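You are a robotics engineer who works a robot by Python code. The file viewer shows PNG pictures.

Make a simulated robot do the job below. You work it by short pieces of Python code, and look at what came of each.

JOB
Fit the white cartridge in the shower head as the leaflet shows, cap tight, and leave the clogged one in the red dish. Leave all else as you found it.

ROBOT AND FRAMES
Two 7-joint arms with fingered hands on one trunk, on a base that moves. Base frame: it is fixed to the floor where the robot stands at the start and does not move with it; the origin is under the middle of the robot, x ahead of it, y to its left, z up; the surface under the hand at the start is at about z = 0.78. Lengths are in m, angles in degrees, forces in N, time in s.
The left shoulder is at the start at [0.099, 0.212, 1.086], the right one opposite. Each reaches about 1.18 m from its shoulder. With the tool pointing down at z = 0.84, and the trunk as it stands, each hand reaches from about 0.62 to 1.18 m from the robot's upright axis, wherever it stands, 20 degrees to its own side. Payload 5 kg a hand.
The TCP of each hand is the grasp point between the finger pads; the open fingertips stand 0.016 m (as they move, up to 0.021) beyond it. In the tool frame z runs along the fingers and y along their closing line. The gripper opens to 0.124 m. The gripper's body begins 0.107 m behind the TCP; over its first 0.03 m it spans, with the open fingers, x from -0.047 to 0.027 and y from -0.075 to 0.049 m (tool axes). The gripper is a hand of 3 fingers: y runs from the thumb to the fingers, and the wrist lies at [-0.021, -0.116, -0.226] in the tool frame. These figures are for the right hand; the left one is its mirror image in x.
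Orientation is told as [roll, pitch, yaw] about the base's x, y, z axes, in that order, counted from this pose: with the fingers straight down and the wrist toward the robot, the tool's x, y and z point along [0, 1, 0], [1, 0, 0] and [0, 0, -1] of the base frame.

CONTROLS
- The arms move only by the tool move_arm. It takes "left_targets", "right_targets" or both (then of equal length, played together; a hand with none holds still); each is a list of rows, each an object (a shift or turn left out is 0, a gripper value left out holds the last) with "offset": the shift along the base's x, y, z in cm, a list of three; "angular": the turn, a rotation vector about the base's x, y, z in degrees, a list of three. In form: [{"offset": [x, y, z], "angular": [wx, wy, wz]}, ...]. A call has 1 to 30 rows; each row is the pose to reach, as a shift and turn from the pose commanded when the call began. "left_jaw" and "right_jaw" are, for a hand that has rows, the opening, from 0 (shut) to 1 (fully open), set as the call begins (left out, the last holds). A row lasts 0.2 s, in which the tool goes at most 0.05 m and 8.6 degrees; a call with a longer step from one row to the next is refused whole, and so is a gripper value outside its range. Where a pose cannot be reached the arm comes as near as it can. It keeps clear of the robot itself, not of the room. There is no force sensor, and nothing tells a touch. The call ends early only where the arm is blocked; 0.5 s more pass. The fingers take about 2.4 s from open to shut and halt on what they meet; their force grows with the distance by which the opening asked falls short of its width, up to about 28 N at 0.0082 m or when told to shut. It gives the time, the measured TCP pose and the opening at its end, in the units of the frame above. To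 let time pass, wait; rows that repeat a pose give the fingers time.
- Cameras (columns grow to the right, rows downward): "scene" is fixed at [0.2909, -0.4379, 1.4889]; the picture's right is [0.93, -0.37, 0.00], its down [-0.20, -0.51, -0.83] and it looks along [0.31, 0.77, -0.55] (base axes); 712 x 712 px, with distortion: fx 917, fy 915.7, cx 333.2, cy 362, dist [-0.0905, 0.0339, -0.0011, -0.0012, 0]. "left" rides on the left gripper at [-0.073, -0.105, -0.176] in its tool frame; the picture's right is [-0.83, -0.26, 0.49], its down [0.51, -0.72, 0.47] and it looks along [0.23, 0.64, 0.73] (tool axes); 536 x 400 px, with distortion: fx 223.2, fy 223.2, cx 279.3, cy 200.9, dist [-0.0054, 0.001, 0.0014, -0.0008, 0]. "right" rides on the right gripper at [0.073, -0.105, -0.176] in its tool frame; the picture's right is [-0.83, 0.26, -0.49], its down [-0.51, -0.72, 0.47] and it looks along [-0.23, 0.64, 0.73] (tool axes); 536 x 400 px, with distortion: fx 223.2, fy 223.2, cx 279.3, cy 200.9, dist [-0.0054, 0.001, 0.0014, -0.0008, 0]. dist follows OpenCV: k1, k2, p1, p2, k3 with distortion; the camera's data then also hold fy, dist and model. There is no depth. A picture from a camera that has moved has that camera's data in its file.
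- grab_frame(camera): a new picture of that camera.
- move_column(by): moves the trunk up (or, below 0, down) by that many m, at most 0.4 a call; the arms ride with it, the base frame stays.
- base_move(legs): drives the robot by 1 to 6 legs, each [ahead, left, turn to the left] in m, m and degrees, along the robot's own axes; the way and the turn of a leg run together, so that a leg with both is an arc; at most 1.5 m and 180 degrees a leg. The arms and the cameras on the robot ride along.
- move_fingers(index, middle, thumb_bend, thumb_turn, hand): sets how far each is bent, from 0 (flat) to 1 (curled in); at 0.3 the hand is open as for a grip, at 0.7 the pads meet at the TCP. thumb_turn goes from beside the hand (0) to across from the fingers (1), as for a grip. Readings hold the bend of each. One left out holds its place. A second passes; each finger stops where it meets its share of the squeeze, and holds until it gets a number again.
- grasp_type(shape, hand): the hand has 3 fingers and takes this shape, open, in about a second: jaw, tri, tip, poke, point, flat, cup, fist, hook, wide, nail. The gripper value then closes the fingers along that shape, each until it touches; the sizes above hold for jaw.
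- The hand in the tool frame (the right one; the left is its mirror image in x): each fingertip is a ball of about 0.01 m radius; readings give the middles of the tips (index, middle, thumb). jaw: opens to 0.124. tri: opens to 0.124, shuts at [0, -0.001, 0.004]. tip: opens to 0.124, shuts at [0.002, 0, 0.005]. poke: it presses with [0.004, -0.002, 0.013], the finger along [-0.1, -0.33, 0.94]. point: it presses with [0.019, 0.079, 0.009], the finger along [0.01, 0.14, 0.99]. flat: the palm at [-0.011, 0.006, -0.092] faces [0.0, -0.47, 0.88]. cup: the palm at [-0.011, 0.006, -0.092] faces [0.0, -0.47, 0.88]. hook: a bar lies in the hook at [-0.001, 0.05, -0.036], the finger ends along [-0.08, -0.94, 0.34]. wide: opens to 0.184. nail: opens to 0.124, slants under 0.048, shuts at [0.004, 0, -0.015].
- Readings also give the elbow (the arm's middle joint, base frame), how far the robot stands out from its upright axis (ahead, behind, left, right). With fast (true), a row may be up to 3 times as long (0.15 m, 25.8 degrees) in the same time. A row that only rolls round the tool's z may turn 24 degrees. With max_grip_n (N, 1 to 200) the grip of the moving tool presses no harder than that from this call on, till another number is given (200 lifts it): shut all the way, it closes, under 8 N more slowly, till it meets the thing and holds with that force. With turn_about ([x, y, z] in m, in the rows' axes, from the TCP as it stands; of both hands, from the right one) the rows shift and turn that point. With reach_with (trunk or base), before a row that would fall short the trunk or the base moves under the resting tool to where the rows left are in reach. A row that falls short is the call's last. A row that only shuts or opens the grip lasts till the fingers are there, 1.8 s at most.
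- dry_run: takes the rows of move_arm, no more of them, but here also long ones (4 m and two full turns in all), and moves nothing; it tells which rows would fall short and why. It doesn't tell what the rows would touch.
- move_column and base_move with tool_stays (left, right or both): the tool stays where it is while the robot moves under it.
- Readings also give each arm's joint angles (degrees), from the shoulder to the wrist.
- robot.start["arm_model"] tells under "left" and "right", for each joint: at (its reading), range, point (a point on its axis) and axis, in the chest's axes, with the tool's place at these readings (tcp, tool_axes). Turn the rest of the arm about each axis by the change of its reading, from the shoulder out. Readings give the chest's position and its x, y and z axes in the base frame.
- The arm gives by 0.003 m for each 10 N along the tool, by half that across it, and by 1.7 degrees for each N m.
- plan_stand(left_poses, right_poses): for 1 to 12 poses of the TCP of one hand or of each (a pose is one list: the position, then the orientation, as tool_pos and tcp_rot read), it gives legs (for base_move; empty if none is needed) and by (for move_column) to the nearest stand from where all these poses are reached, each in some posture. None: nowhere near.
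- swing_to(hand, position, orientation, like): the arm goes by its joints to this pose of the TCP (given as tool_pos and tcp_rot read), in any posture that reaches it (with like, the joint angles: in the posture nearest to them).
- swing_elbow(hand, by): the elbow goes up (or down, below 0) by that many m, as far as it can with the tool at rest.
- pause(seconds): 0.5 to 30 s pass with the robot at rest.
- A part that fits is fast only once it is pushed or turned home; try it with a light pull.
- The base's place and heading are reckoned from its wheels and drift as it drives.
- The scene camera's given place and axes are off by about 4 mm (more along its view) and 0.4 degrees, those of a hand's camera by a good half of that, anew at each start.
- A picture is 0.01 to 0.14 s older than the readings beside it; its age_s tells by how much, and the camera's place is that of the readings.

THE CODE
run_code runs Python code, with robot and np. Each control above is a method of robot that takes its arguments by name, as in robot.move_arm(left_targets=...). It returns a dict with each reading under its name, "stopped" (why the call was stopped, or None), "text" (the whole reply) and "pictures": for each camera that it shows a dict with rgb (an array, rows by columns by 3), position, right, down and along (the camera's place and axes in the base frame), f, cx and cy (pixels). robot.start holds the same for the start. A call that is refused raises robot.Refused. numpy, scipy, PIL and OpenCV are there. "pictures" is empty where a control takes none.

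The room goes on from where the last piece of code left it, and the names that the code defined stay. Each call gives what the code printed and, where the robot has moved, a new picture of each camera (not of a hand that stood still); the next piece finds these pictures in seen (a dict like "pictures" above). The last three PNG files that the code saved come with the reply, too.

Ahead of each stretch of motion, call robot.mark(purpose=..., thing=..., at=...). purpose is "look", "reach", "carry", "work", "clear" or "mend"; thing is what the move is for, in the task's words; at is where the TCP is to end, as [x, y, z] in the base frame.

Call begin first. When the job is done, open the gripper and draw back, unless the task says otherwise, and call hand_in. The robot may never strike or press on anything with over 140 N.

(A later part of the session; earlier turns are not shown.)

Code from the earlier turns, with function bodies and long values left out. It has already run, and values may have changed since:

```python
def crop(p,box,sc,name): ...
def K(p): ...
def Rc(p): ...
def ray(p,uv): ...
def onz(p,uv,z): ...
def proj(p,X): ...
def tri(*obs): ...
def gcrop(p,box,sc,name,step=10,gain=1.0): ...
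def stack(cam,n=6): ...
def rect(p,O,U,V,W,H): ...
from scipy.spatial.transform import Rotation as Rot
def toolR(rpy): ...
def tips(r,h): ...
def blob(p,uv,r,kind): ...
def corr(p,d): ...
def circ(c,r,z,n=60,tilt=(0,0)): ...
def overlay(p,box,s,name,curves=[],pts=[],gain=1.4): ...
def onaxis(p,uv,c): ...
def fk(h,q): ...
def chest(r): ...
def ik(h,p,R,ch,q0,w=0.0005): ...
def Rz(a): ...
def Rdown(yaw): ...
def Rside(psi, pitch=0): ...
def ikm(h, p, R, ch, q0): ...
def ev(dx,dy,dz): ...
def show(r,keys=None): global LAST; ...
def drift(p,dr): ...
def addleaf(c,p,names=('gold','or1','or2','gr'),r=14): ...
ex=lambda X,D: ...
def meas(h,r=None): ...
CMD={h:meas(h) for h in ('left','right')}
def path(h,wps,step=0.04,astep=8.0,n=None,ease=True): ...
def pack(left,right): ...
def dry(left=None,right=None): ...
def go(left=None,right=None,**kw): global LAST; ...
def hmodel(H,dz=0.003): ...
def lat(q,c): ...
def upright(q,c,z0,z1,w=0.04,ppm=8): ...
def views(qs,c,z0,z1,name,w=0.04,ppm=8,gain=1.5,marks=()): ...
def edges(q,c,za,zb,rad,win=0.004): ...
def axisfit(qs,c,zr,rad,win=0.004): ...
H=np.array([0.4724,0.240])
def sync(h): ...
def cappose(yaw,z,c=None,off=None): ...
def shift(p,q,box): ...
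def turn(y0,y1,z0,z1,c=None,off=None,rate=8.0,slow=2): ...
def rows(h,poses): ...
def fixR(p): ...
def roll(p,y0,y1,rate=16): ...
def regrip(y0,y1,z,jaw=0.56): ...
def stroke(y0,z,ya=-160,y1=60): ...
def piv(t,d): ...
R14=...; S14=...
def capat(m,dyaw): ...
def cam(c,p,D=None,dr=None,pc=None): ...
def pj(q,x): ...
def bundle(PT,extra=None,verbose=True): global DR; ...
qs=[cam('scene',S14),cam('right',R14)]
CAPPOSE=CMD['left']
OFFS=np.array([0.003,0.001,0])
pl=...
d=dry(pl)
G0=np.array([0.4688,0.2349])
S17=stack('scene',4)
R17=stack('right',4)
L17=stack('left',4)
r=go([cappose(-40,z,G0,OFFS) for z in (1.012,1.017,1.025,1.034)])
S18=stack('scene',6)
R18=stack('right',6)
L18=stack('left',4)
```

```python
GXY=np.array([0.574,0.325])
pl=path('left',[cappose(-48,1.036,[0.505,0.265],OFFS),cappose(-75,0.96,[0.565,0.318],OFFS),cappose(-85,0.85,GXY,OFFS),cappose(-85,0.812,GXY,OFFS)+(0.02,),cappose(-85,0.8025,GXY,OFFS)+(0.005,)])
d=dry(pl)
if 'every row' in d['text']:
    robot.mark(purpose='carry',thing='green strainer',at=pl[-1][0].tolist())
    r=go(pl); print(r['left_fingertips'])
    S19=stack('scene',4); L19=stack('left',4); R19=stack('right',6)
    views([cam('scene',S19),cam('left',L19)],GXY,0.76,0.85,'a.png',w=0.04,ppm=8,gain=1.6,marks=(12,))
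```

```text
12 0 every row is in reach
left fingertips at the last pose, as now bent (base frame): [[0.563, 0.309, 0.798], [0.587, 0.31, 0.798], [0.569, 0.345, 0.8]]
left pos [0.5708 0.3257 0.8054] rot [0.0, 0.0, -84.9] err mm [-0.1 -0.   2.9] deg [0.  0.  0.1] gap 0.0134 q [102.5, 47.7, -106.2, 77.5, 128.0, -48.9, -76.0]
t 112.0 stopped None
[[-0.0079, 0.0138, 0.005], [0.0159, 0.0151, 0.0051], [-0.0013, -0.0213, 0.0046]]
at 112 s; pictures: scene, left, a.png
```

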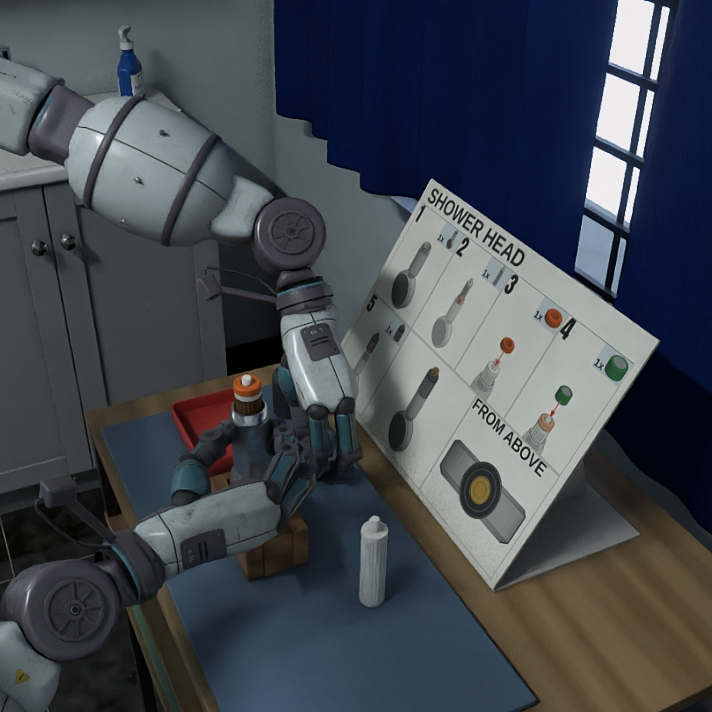

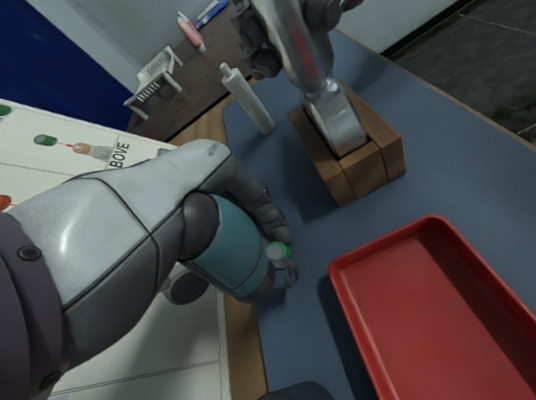

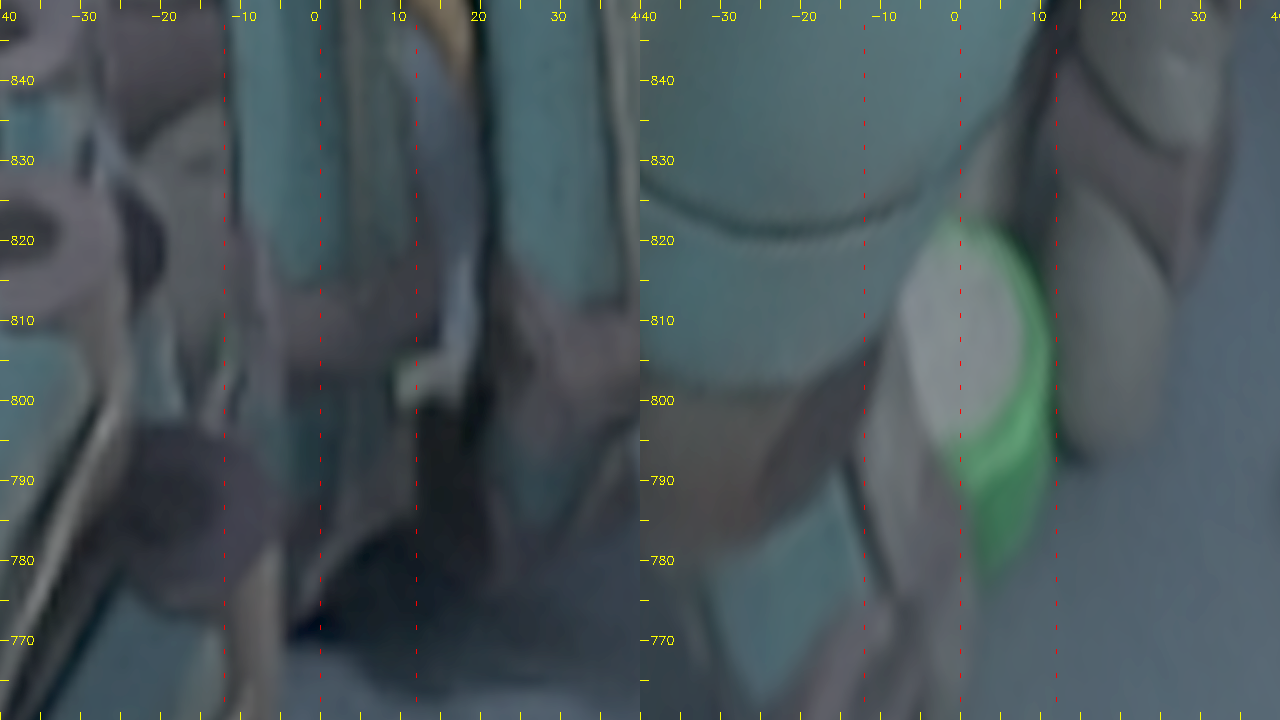

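```python
robot.mark(purpose='clear',thing='green strainer',at=[*GXY,0.84])
r=go([cappose(-85,0.8045,GXY,OFFS)]*4,left_jaw=0.36); print(r['left_fingertips'])
pl=path('left',[cappose(-85,0.83,GXY,OFFS)+(0.015,),cappose(-78,0.95,[0.567,0.322],OFFS),cappose(-52,1.035,[0.515,0.275],OFFS),cappose(-40,1.03,G0,OFFS)+(0.03,)])
d=dry(pl)
if 'every row' in d['text']:
    robot.mark(purpose='reach',thing='clogged cartridge',at=pl[-1][0].tolist())
    r=go(pl)
    S20=stack('scene',6); R20=stack('right',6); L20=stack('left',6)
    views([cam('scene',S20),cam('right',R20),cam('left',L20)],G0,0.94,1.05,'a.png',w=0.035,ppm=7,gain=1.5,marks=(13,))
    views([cam('scene',S20)],GXY,0.76,0.83,'b.png',w=0.04,ppm=8,gain=1.6,marks=(12,))
```

```text
left pos [0.5709 0.3255 0.8049] rot [0.0, 0.0, -84.9] err mm [-0.  -0.2  0.4] deg [0.  0.  0.1] gap 0.0457 q [102.5, 47.7, -106.2, 77.6, 128.0, -48.8, -75.9]
t 113.3 stopped None
[[-0.0084, 0.0365, 0.0044], [0.0151, 0.0298, 0.0051], [-0.0003, -0.0376, 0.0025]]
11 0 every row is in reach
left fingertips at the last pose, as now bent (base frame): [[0.489, 0.203, 1.026], [0.499, 0.225, 1.025], [0.438, 0.256, 1.027]]
left pos [0.4658 0.2324 1.031 ] rot [0.1, -0.1, -39.9] err mm [-0.3 -0.8  1. ] deg [ 0.  -0.1  0.1] gap 0.0459 q [138.7, 56.3, -124.6, 121.9, 75.2, -38.4, 32.8]
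t 116.0 stopped None
at 116 s; pictures: scene, left, a.png, b.png
```

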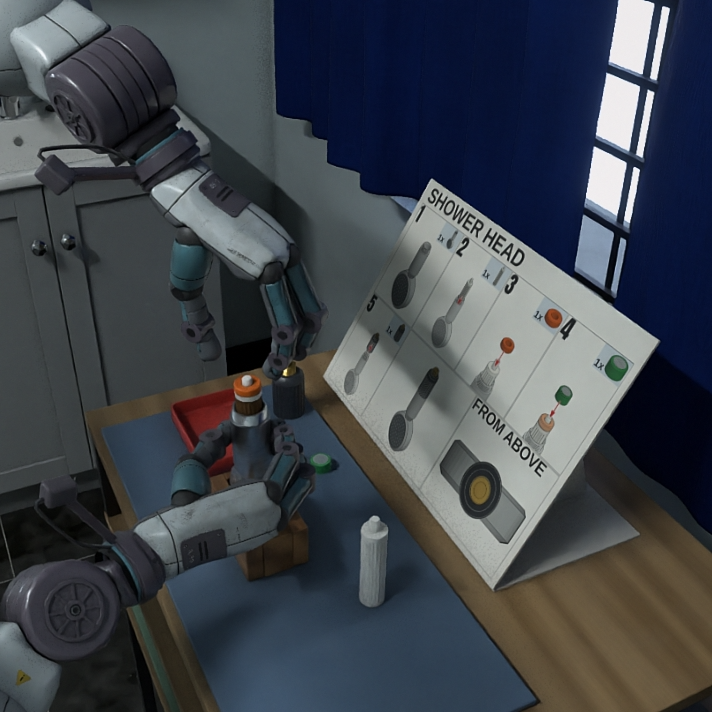

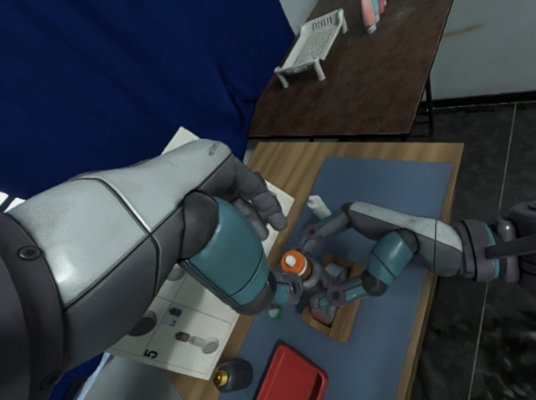

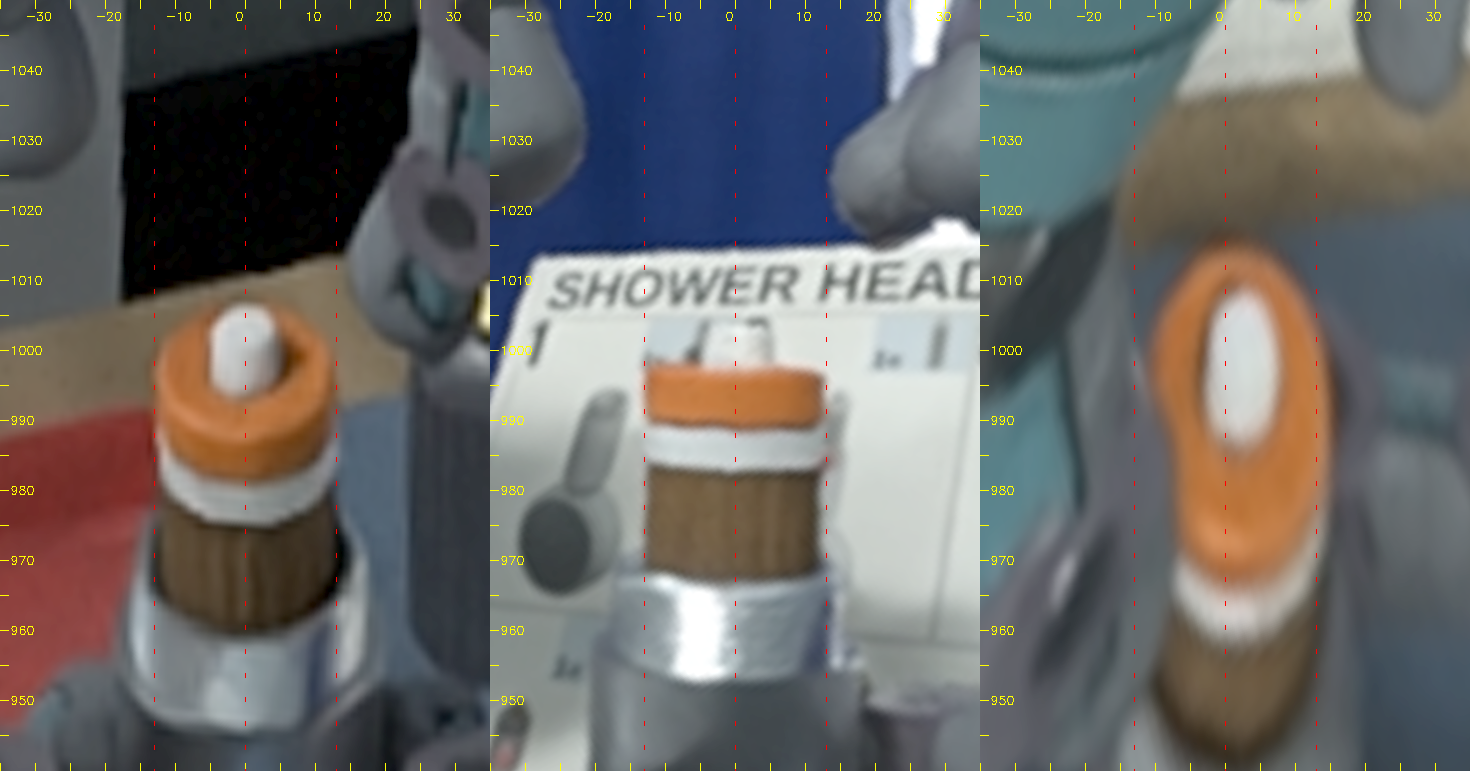

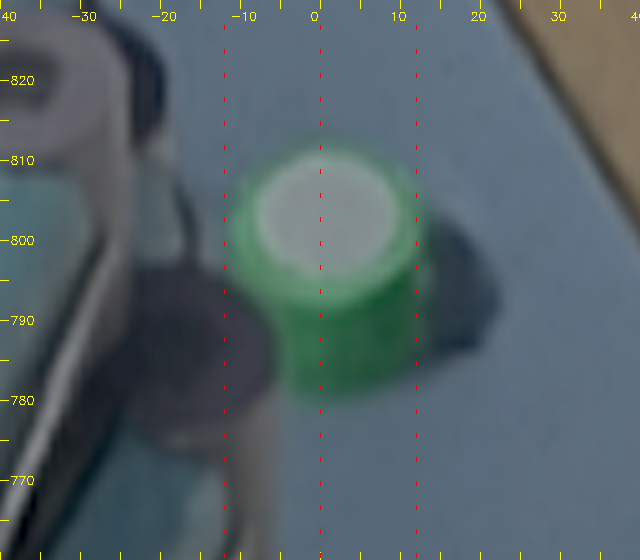

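```python
C0xy=np.array([0.4686,0.2343])
robot.mark(purpose='reach',thing='clogged cartridge',at=[*C0xy,0.984])
r=go(path('left',[cappose(-40,0.984,C0xy,OFFS)],step=0.012),left_jaw=0.40); print(r['left_fingertips'])
r=go([CMD['left']],left_jaw=0,max_grip_n=8); print(r['left_fingertips'],r['left_bend'])
S21=stack('scene',4); R21=stack('right',4)
views([cam('scene',S21),cam('right',R21)],G0,0.94,1.05,'a.png',w=0.035,ppm=7,gain=1.5,marks=(13,))
if 0.012<r['left_finger_gap']<0.026:
    robot.mark(purpose='carry',thing='clogged cartridge',at=[*C0xy,1.075])
    r=go(path('left',[cappose(-40,0.994,C0xy,OFFS)+(0.005,),cappose(-40,1.075,C0xy,OFFS)+(0.014,)])); print(r['left_fingertips'])
    S22=stack('scene',6); R22=stack('right',6); L22=stack('left',4)
    views([cam('scene',S22),cam('right',R22),cam('left',L22)],G0,0.94,1.11,'b.png',w=0.035,ppm=6,gain=1.5,marks=(13,))
```

```text
left pos [0.4665 0.2312 0.9843] rot [0.0, -0.1, -40.0] err mm [ 0.6 -1.4  0.3] deg [-0.1 -0.1  0. ] gap 0.049 q [134.0, 55.5, -125.6, 121.0, 68.5, -35.7, 36.3]
t 117.3 stopped None
[[-0.008, 0.0345, 0.0044], [0.0158, 0.0337, 0.0052], [0.0003, -0.0353, 0.0029]]
left pos [0.467  0.2311 0.9847] rot [0.1, -0.2, -40.0] err mm [ 1.1 -1.5  0.7] deg [-0.1 -0.2  0. ] gap 0.0173 q [134.0, 55.5, -125.6, 121.0, 68.4, -35.6, 36.3]
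t 119.4 stopped None
[[-0.0092, 0.0141, 0.0047], [0.0161, 0.0169, 0.0048], [0.0, -0.0215, 0.0024]] [0.67, 0.65, 0.62, 1.0]
left pos [0.4648 0.231  1.0744] rot [0.0, -0.1, -40.0] err mm [-1.1 -1.6 -0.6] deg [-0.1 -0.1  0. ] gap 0.0171 q [137.2, 58.0, -117.9, 121.7, 80.2, -43.7, 28.8]
t 121.6 stopped None
[[-0.0092, 0.0141, 0.0047], [0.0156, 0.0151, 0.005], [-0.0006, -0.0225, 0.0024]]
at 122 s; pictures: scene, left, a.png, b.png
```

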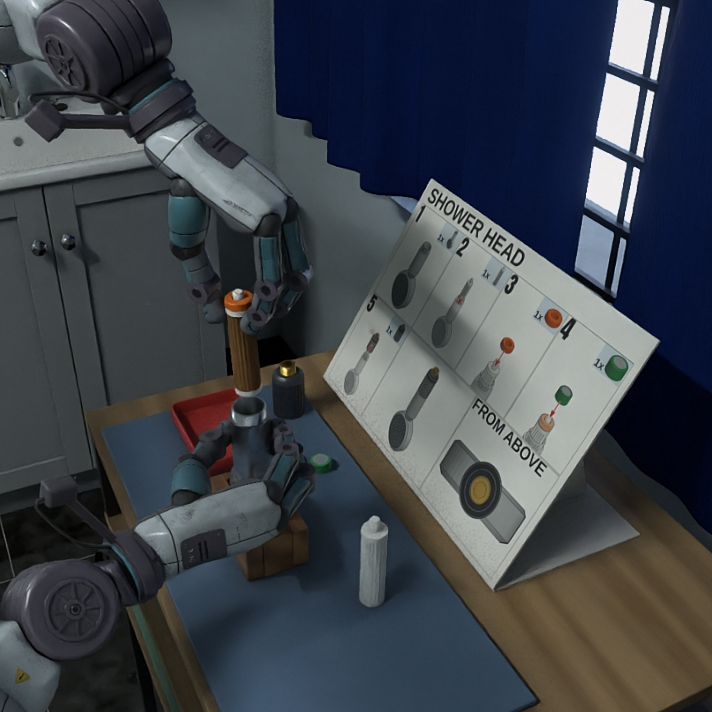

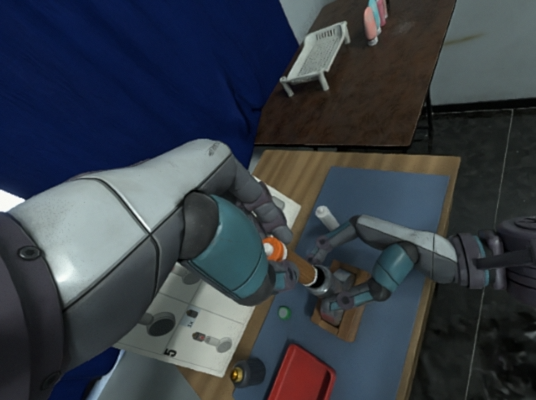

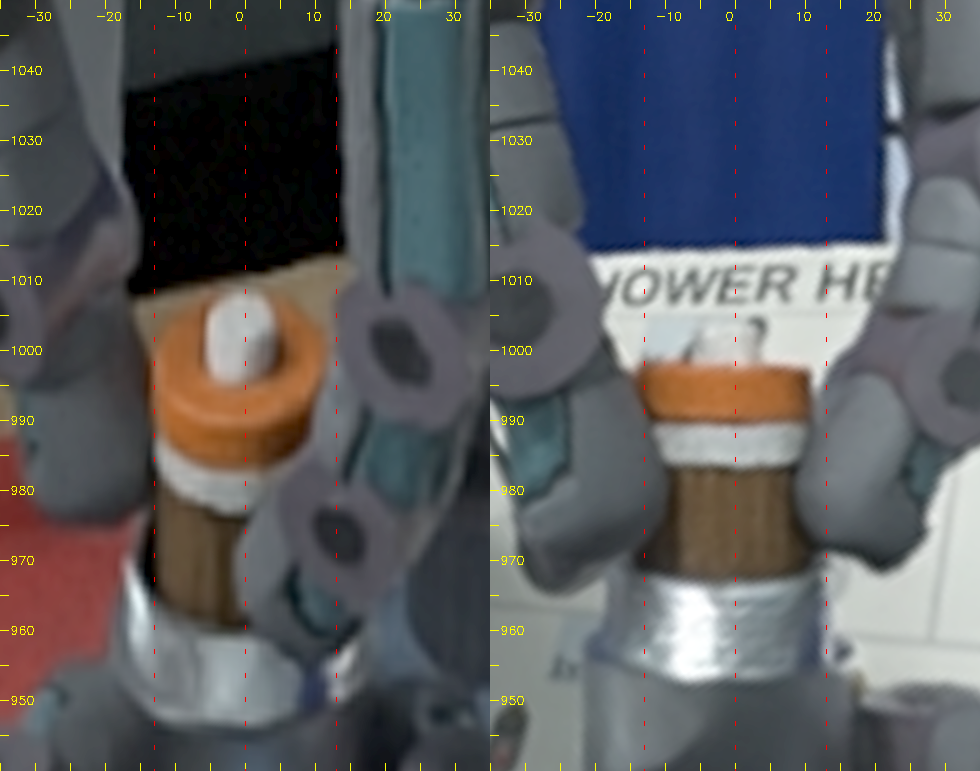

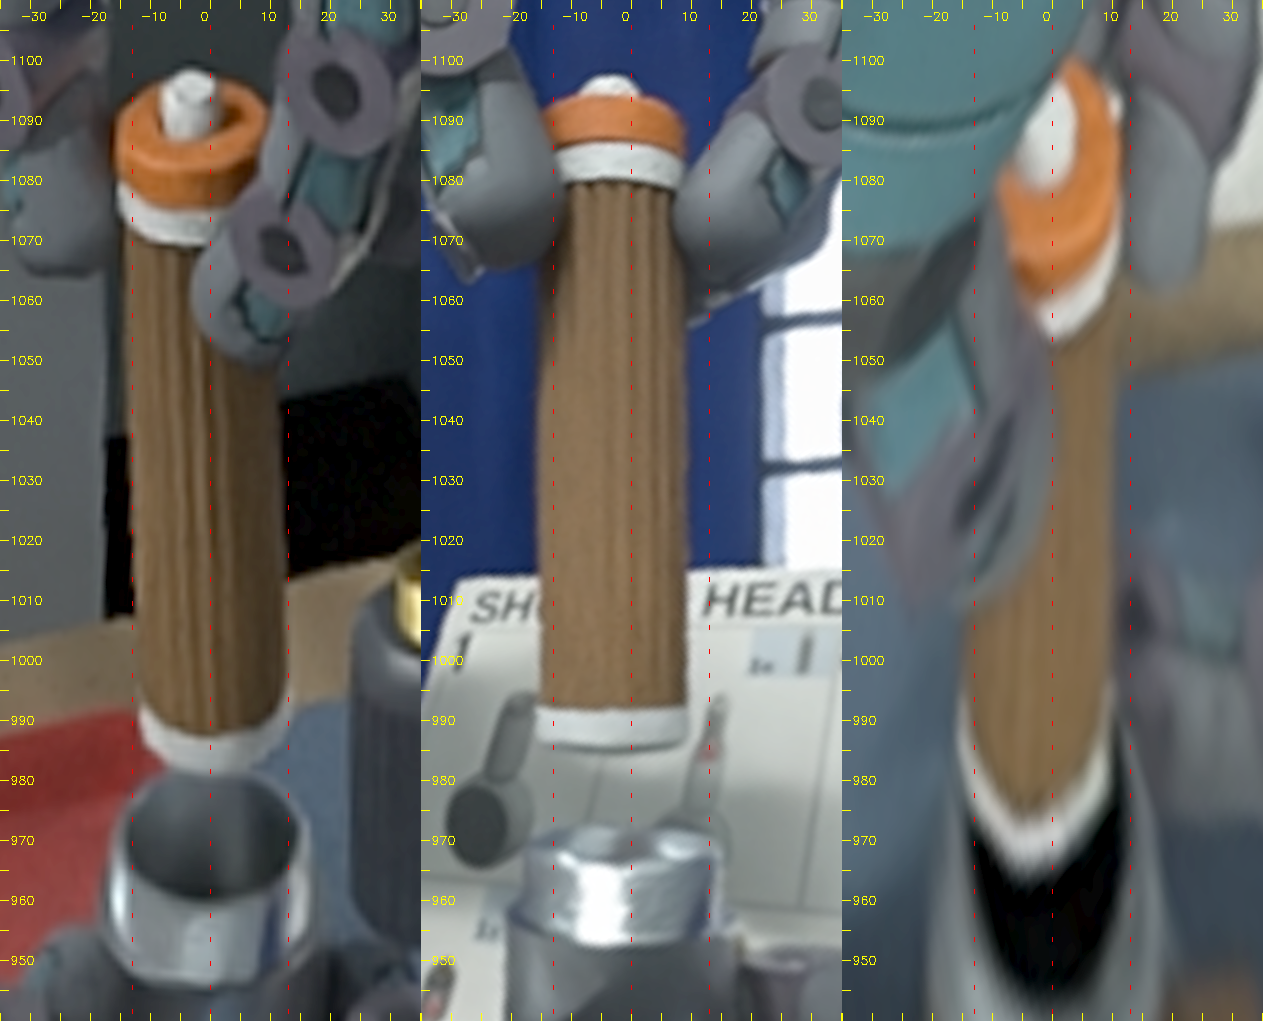

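```python
def righting(tx,ty):
    a=np.array([tx,ty,1.]); a/=np.linalg.norm(a); rv=np.cross(a,[0,0,1]); s=np.linalg.norm(rv)
    return Rot.from_rotvec(rv/max(s,1e-9)*np.arcsin(s)).as_matrix()
def holder(B,tx,ty):
    p0,R0_=CMD['left']; Q=righting(tx,ty); off=Q@(p0-np.array(B)); R1_=Q@R0_
    return lambda b,dyaw=0:(np.array(b,float)+Rz(dyaw)@off,Rz(dyaw)@R1_)
oc=holder([0.4712,0.2399,0.986],-0.0536,-0.03)
DXY=np.array([0.478,0.414])
pl=path('left',[oc([0.474,0.30,0.988]),oc([0.477,0.395,0.93]),oc([*DXY,0.84]),oc([*DXY,0.803])+(0.02,),oc([*DXY,0.7915])+(0.005,)],step=0.035)
d=dry(pl)
if 'every row' in d['text']:
    robot.mark(purpose='carry',thing='clogged cartridge',at=pl[-1][0].tolist())
    r=go(pl); print(r['left_fingertips'])
    S23=stack('scene',4); R23=stack('right',6); L23=stack('left',4)
    views([cam('scene',S23),cam('right',R23),cam('left',L23)],DXY,0.77,0.92,'a.png',w=0.035,ppm=6,gain=1.6,marks=(13,))
```

```text
13 0 every row is in reach
left fingertips at the last pose, as now bent (base frame): [[0.482, 0.392, 0.876], [0.499, 0.411, 0.875], [0.46, 0.422, 0.879]]
left pos [0.4771 0.4091 0.8834] rot [-3.4, 1.1, -40.2] err mm [-0.4 -0.3  2.6] deg [-0.2 -0.  -0.2] gap 0.0163 q [121.2, 69.7, -121.9, 107.7, 92.6, -30.3, -5.9]
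t 124.4 stopped None
[[-0.0092, 0.0141, 0.0047], [0.0156, 0.0151, 0.005], [-0.0002, -0.0217, 0.003]]
at 124 s; pictures: scene, left, a.png
```

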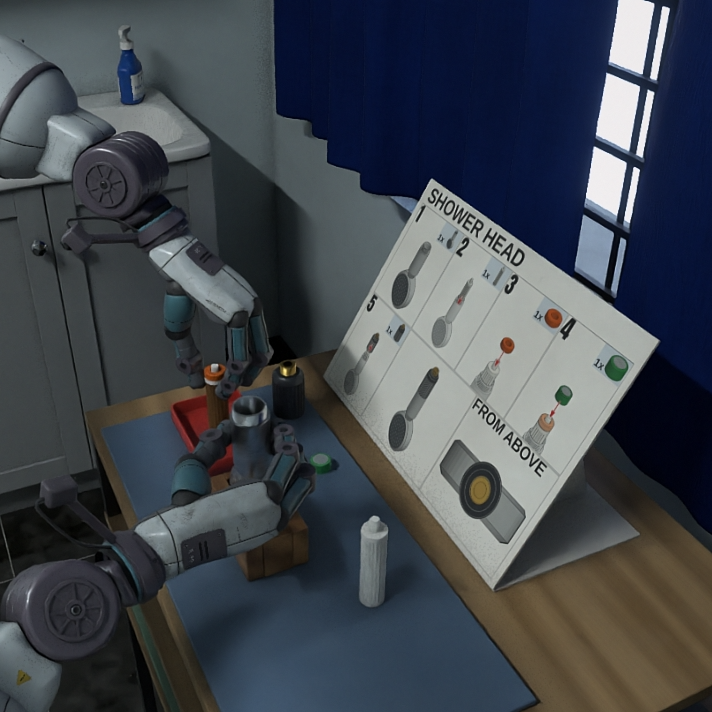

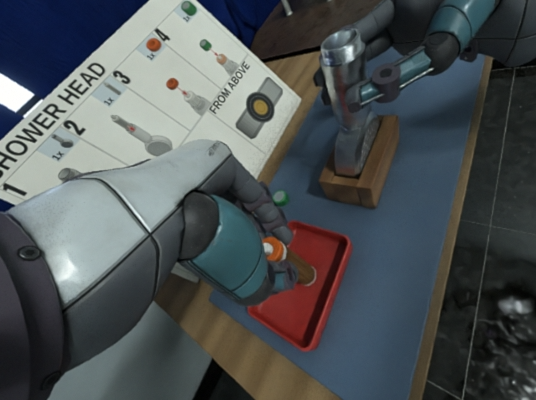

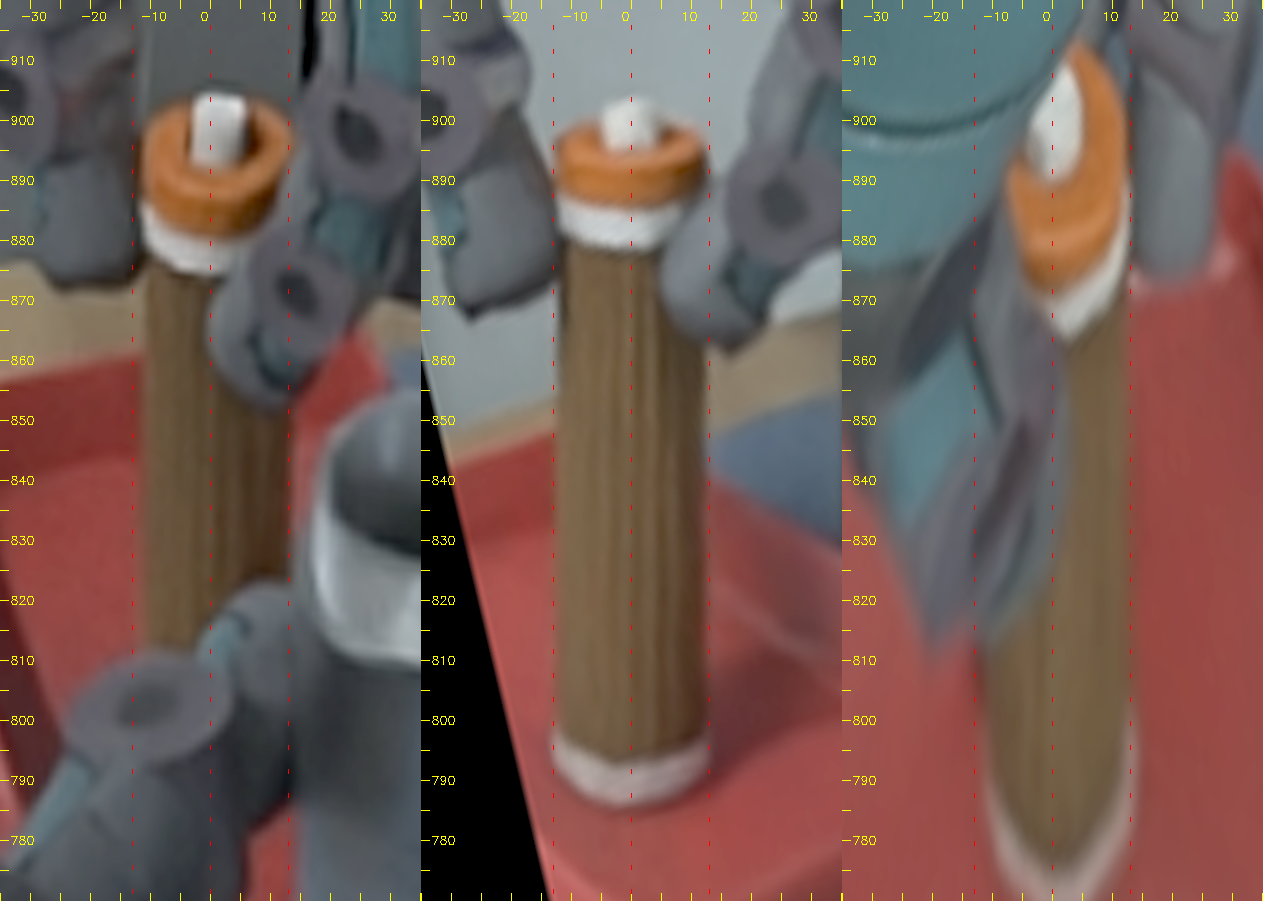

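```python
robot.mark(purpose='clear',thing='clogged cartridge',at=[*DXY,0.93])
r=go([oc([*DXY,0.7935])]*4,left_jaw=0.42); print(r['left_fingertips'])
W=np.array([0.5511,0.1189])
pl=path('left',[oc([*DXY,0.84])+(0.02,),([0.51,0.36,0.995],Rdown(-58)),([0.56,0.21,1.0],Rdown(-92)),cappose(-105,0.96,W+[0.001,0.005],OFFS),cappose(-105,0.925,W,OFFS)+(0.02,)])
d=dry(pl)
if 'every row' in d['text']:
    robot.mark(purpose='reach',thing='white cartridge',at=pl[-1][0].tolist())
    r=go(pl)
    S24=stack('scene',6); R24=stack('right',6); L24=stack('left',6)
    views([cam('scene',S24),cam('left',L24)],W,0.78,0.94,'a.png',w=0.035,ppm=6,gain=1.5,marks=(13,))
    views([cam('scene',S24),cam('right',R24)],DXY,0.83,0.92,'b.png',w=0.035,ppm=8,gain=1.5,marks=(13,))
    views([cam('scene',S24),cam('right',R24)],G0,0.92,0.99,'c.png',w=0.03,ppm=10,gain=1.3,marks=(16.5,))
```

```text
left pos [0.4772 0.409  0.8833] rot [-3.5, 1.1, -40.1] err mm [-0.3 -0.4  0.5] deg [-0.3  0.  -0.1] gap 0.0449 q [121.2, 69.7, -121.9, 107.7, 92.6, -30.4, -5.8]
t 125.7 stopped None
[[-0.0091, 0.0322, 0.0049], [0.0154, 0.0325, 0.005], [-0.0005, -0.0367, 0.0023]]
14 0 every row is in reach
left fingertips at the last pose, as now bent (base frame): [[0.531, 0.09, 0.92], [0.555, 0.084, 0.92], [0.558, 0.155, 0.922]]
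left pos [0.5488 0.1196 0.9255] rot [-0.2, 0.2, -104.9] err mm [ 0.3 -1.   0.5] deg [0.2 0.1 0.1] gap 0.0522 q [110.9, 34.0, -103.6, 83.6, 125.7, -57.6, -69.6]
t 129.1 stopped None
at 129 s; pictures: scene, left, a.png, b.png, c.png
```

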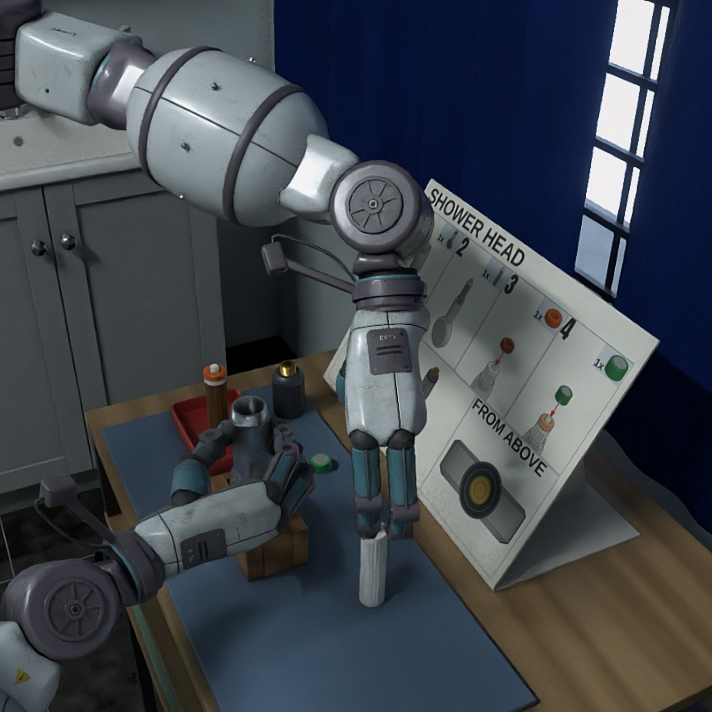

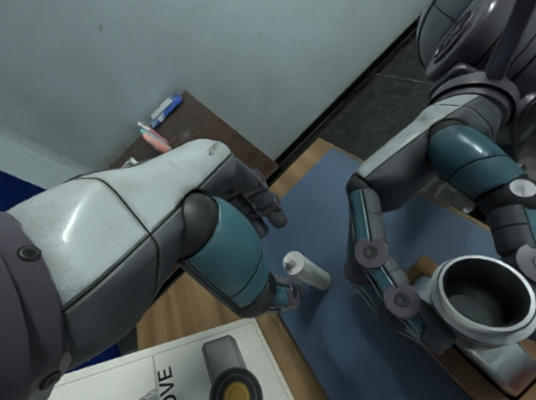

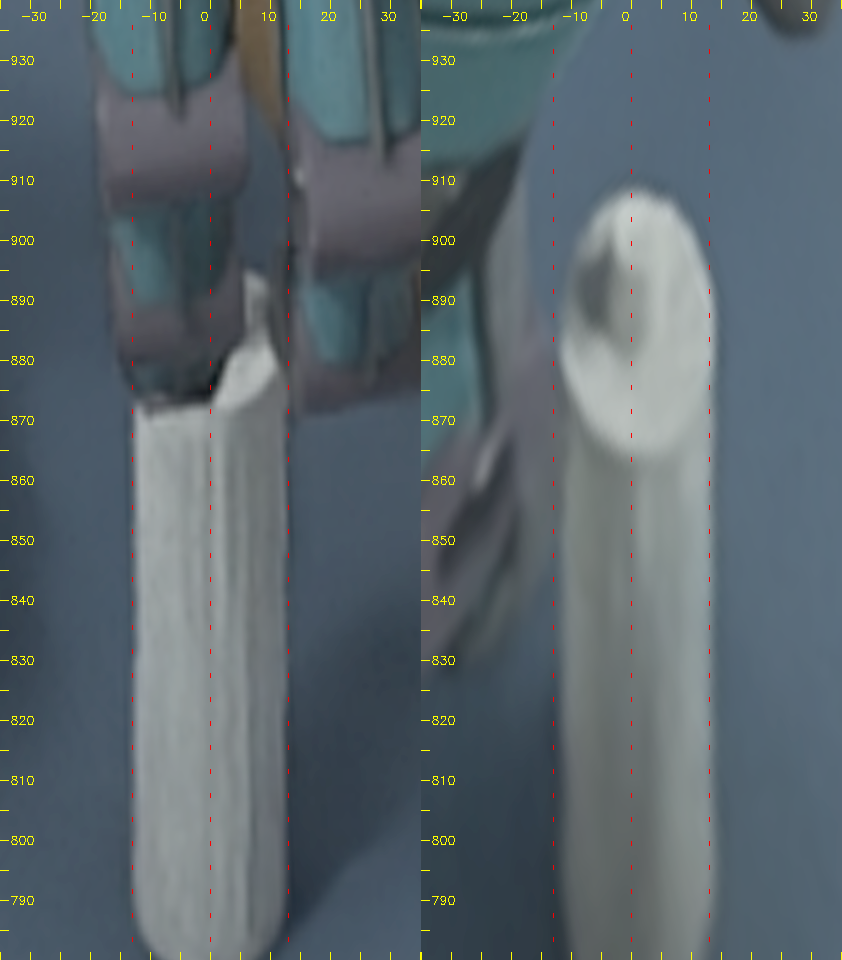

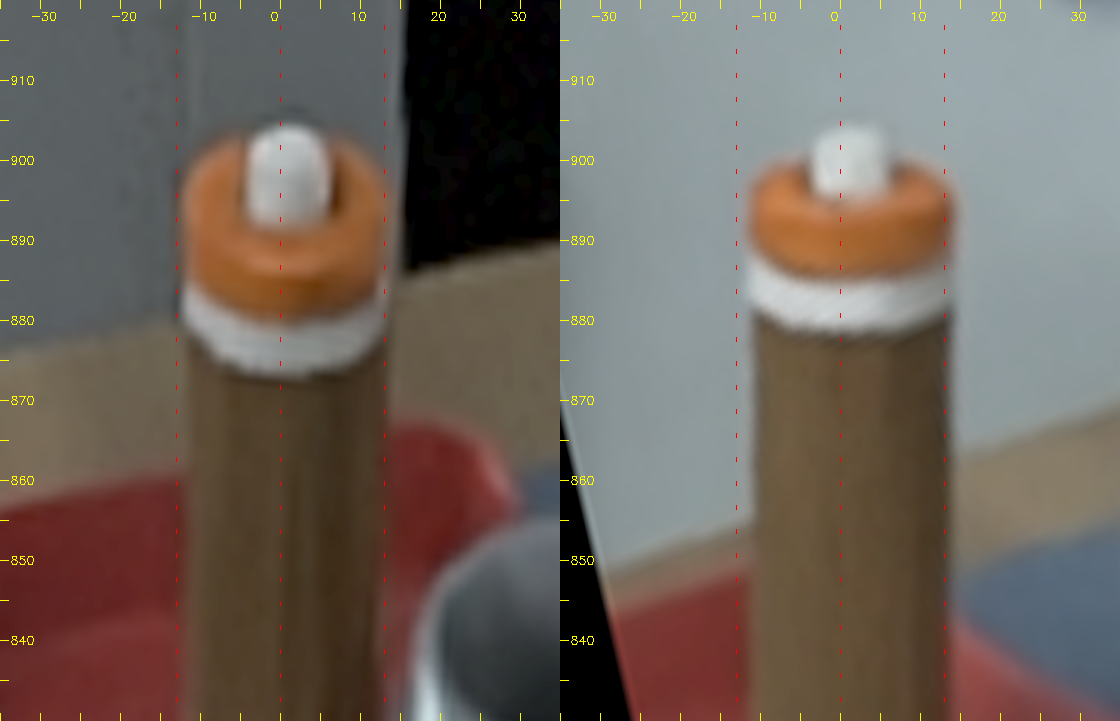

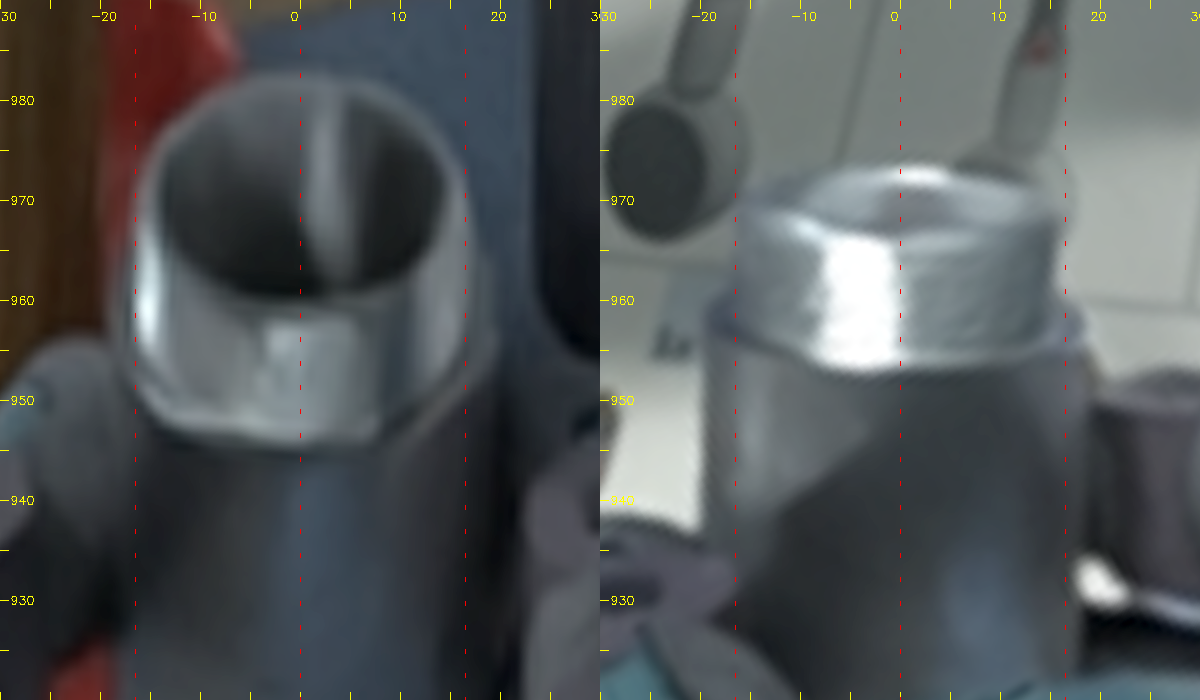

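```python
W=np.array([0.5506,0.1183])
robot.mark(purpose='reach',thing='white cartridge',at=[*W,0.880])
r=go(path('left',[cappose(-105,0.880,W,OFFS)],step=0.012))
r=go([CMD['left']],left_jaw=0,max_grip_n=8); print(r['left_fingertips'],r['left_bend'])
S25=stack('scene',4); L25=stack('left',4)
views([cam('scene',S25),cam('left',L25)],W,0.78,0.92,'a.png',w=0.035,ppm=6,gain=1.5,marks=(13,))
if 0.012<r['left_finger_gap']<0.026:
    pl=path('left',[cappose(-105,0.90,W,OFFS)+(0.012,),cappose(-98,1.0,W+[0.003,0.0],OFFS),cappose(-72,1.082,[0.53,0.15],OFFS),cappose(-40,1.078,G0,OFFS)+(0.03,)])
    d=dry(pl)
    if 'every row' in d['text']:
        robot.mark(purpose='carry',thing='white cartridge',at=pl[-1][0].tolist())
        r=go(pl); print(r['left_fingertips'])
        S26=stack('scene',8); R26=stack('right',8); L26=stack('left',6)
        views([cam('scene',S26),cam('right',R26),cam('left',L26)],G0,0.94,1.11,'b.png',w=0.035,ppm=6,gain=1.3,marks=(13,))
```

```text
left pos [0.5475 0.1199 0.8795] rot [-0.2, 0.2, -104.9] err mm [-0.5 -0.1 -0.5] deg [0.2 0.1 0.1] gap 0.0522 q [107.9, 33.2, -104.3, 81.8, 125.0, -55.6, -71.9]
t 130.4 stopped None
left pos [0.5475 0.1194 0.8797] rot [-0.1, 0.2, -104.9] err mm [-0.5 -0.6 -0.3] deg [0.2 0.  0.1] gap 0.0154 q [107.9, 33.2, -104.3, 81.8, 124.9, -55.6, -71.9]
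t 132.3 stopped None
[[-0.0081, 0.0154, 0.005], [0.0168, 0.0159, 0.0047], [0.0002, -0.0239, 0.0033]] [0.66, 0.66, 0.63, 1.0]
13 0 every row is in reach
left fingertips at the last pose, as now bent (base frame): [[0.473, 0.216, 1.073], [0.489, 0.234, 1.073], [0.448, 0.247, 1.074]]
left pos [0.4658 0.2335 1.0774] rot [0.0, 0.2, -39.9] err mm [-0.3  0.3 -0.6] deg [0.1 0.2 0.1] gap 0.0147 q [142.6, 56.6, -123.2, 121.6, 82.2, -41.3, 29.0]
t 135.6 stopped None
[[-0.0093, 0.0149, 0.0055], [0.0144, 0.016, 0.0048], [0.0011, -0.0214, 0.0042]]
at 136 s; pictures: scene, left, a.png, b.png
```

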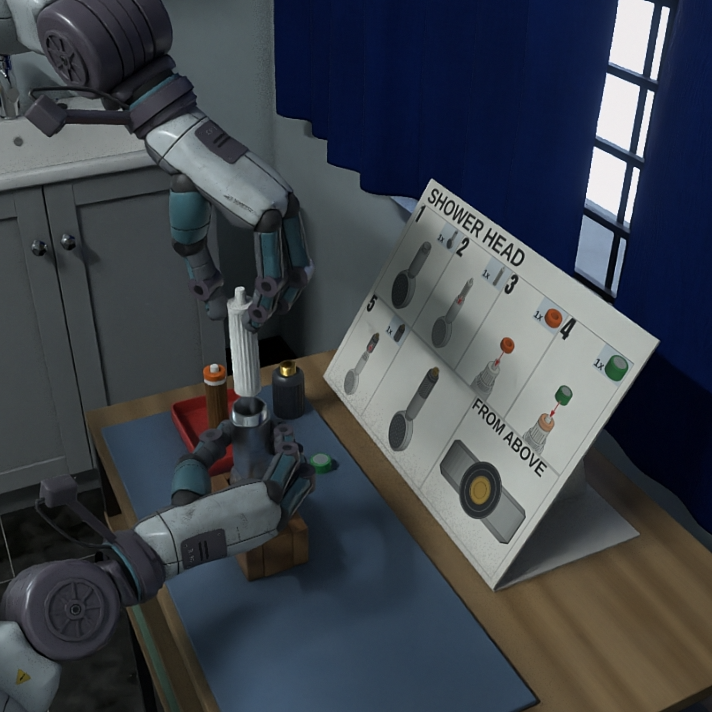

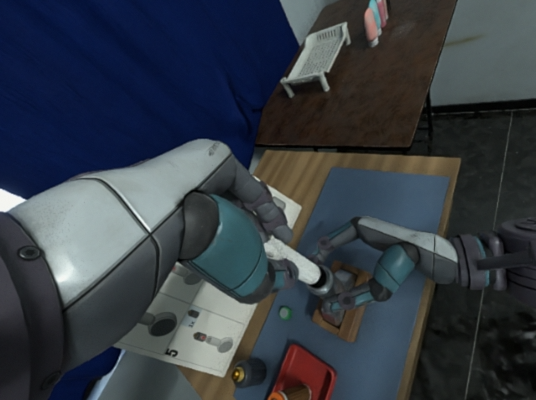

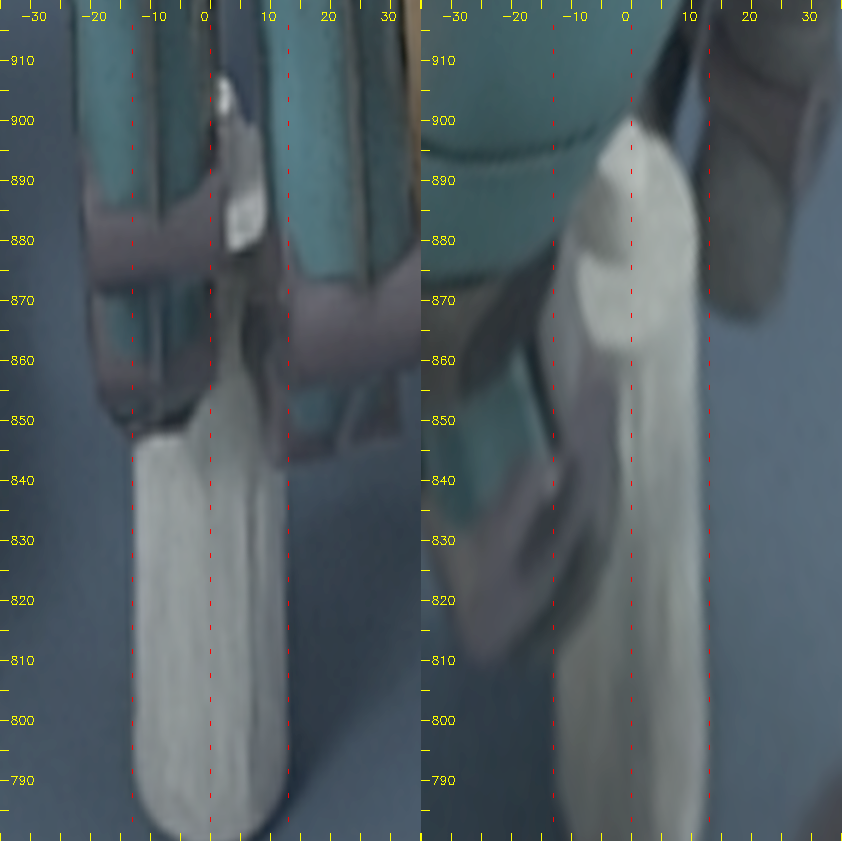

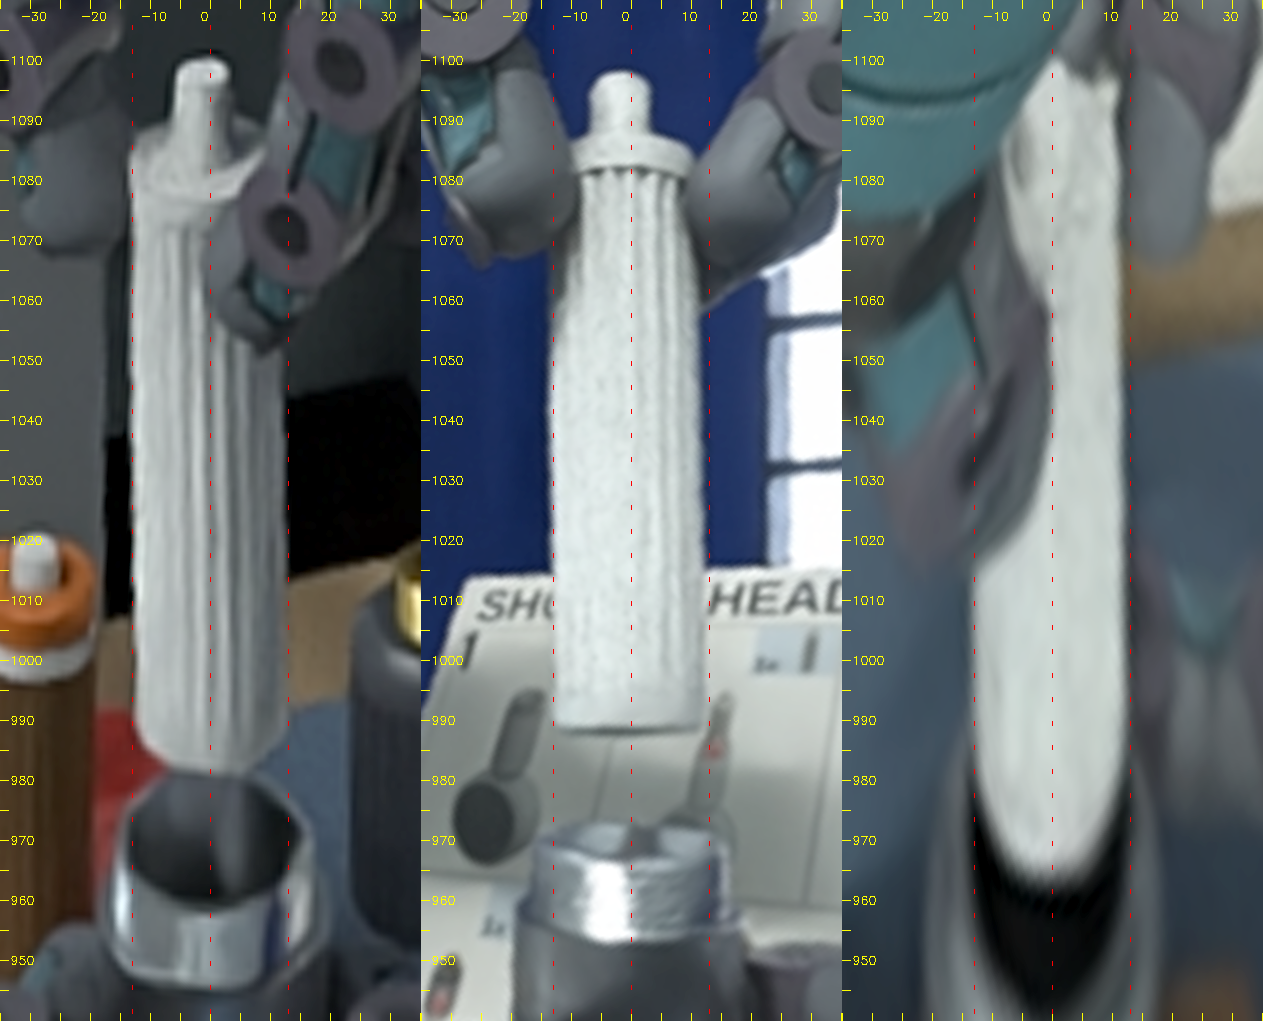

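```python
qs=[cam('scene',S26),cam('right',R26),cam('left',L26)]
for nm,q in zip('SRL',qs):
    for z in (1.05,1.02,0.995): e=edges(q,G0,z-.005,z+.005,.013,.003)*1000; print(nm,z,e.round(2),e.mean().round(2))
    for z,rad in ((0.963,.0165),(0.94,.0195)): e=edges(q,G0,z-.003,z+.003,rad,.003)*1000; print(nm,'neck',z,e.round(2),e.mean().round(2))
views(qs,G0,0.935,1.01,'a.png',w=0.024,ppm=11,gain=1.3,marks=(13,16.5))
```

```text
S 1.05 [-13.13  11.82] -0.65
S 1.02 [-12.79  12.57] -0.11
S 0.995 [-12.32  11.12] -0.6
S neck 0.963 [-15.7   16.76] 0.53
S neck 0.94 [-19.98  22.84] 1.43
R 1.05 [-13.39  11.15] -1.12
R 1.02 [-13.12  11.94] -0.59
R 0.995 [-12.62  12.15] -0.24
R neck 0.963 [-17.15  14.85] -1.15
R neck 0.94 [-20.06  18.41] -0.83
L 1.05 [-13.4   11.17] -1.11
L 1.02 [-9.85 11.59] 0.87
L 0.995 [-12.91  11.93] -0.49
L neck 0.963 [-13.73  12.96] -0.38
L neck 0.94 [-21.22  16.54] -2.34
at 136 s; pictures: a.png
```

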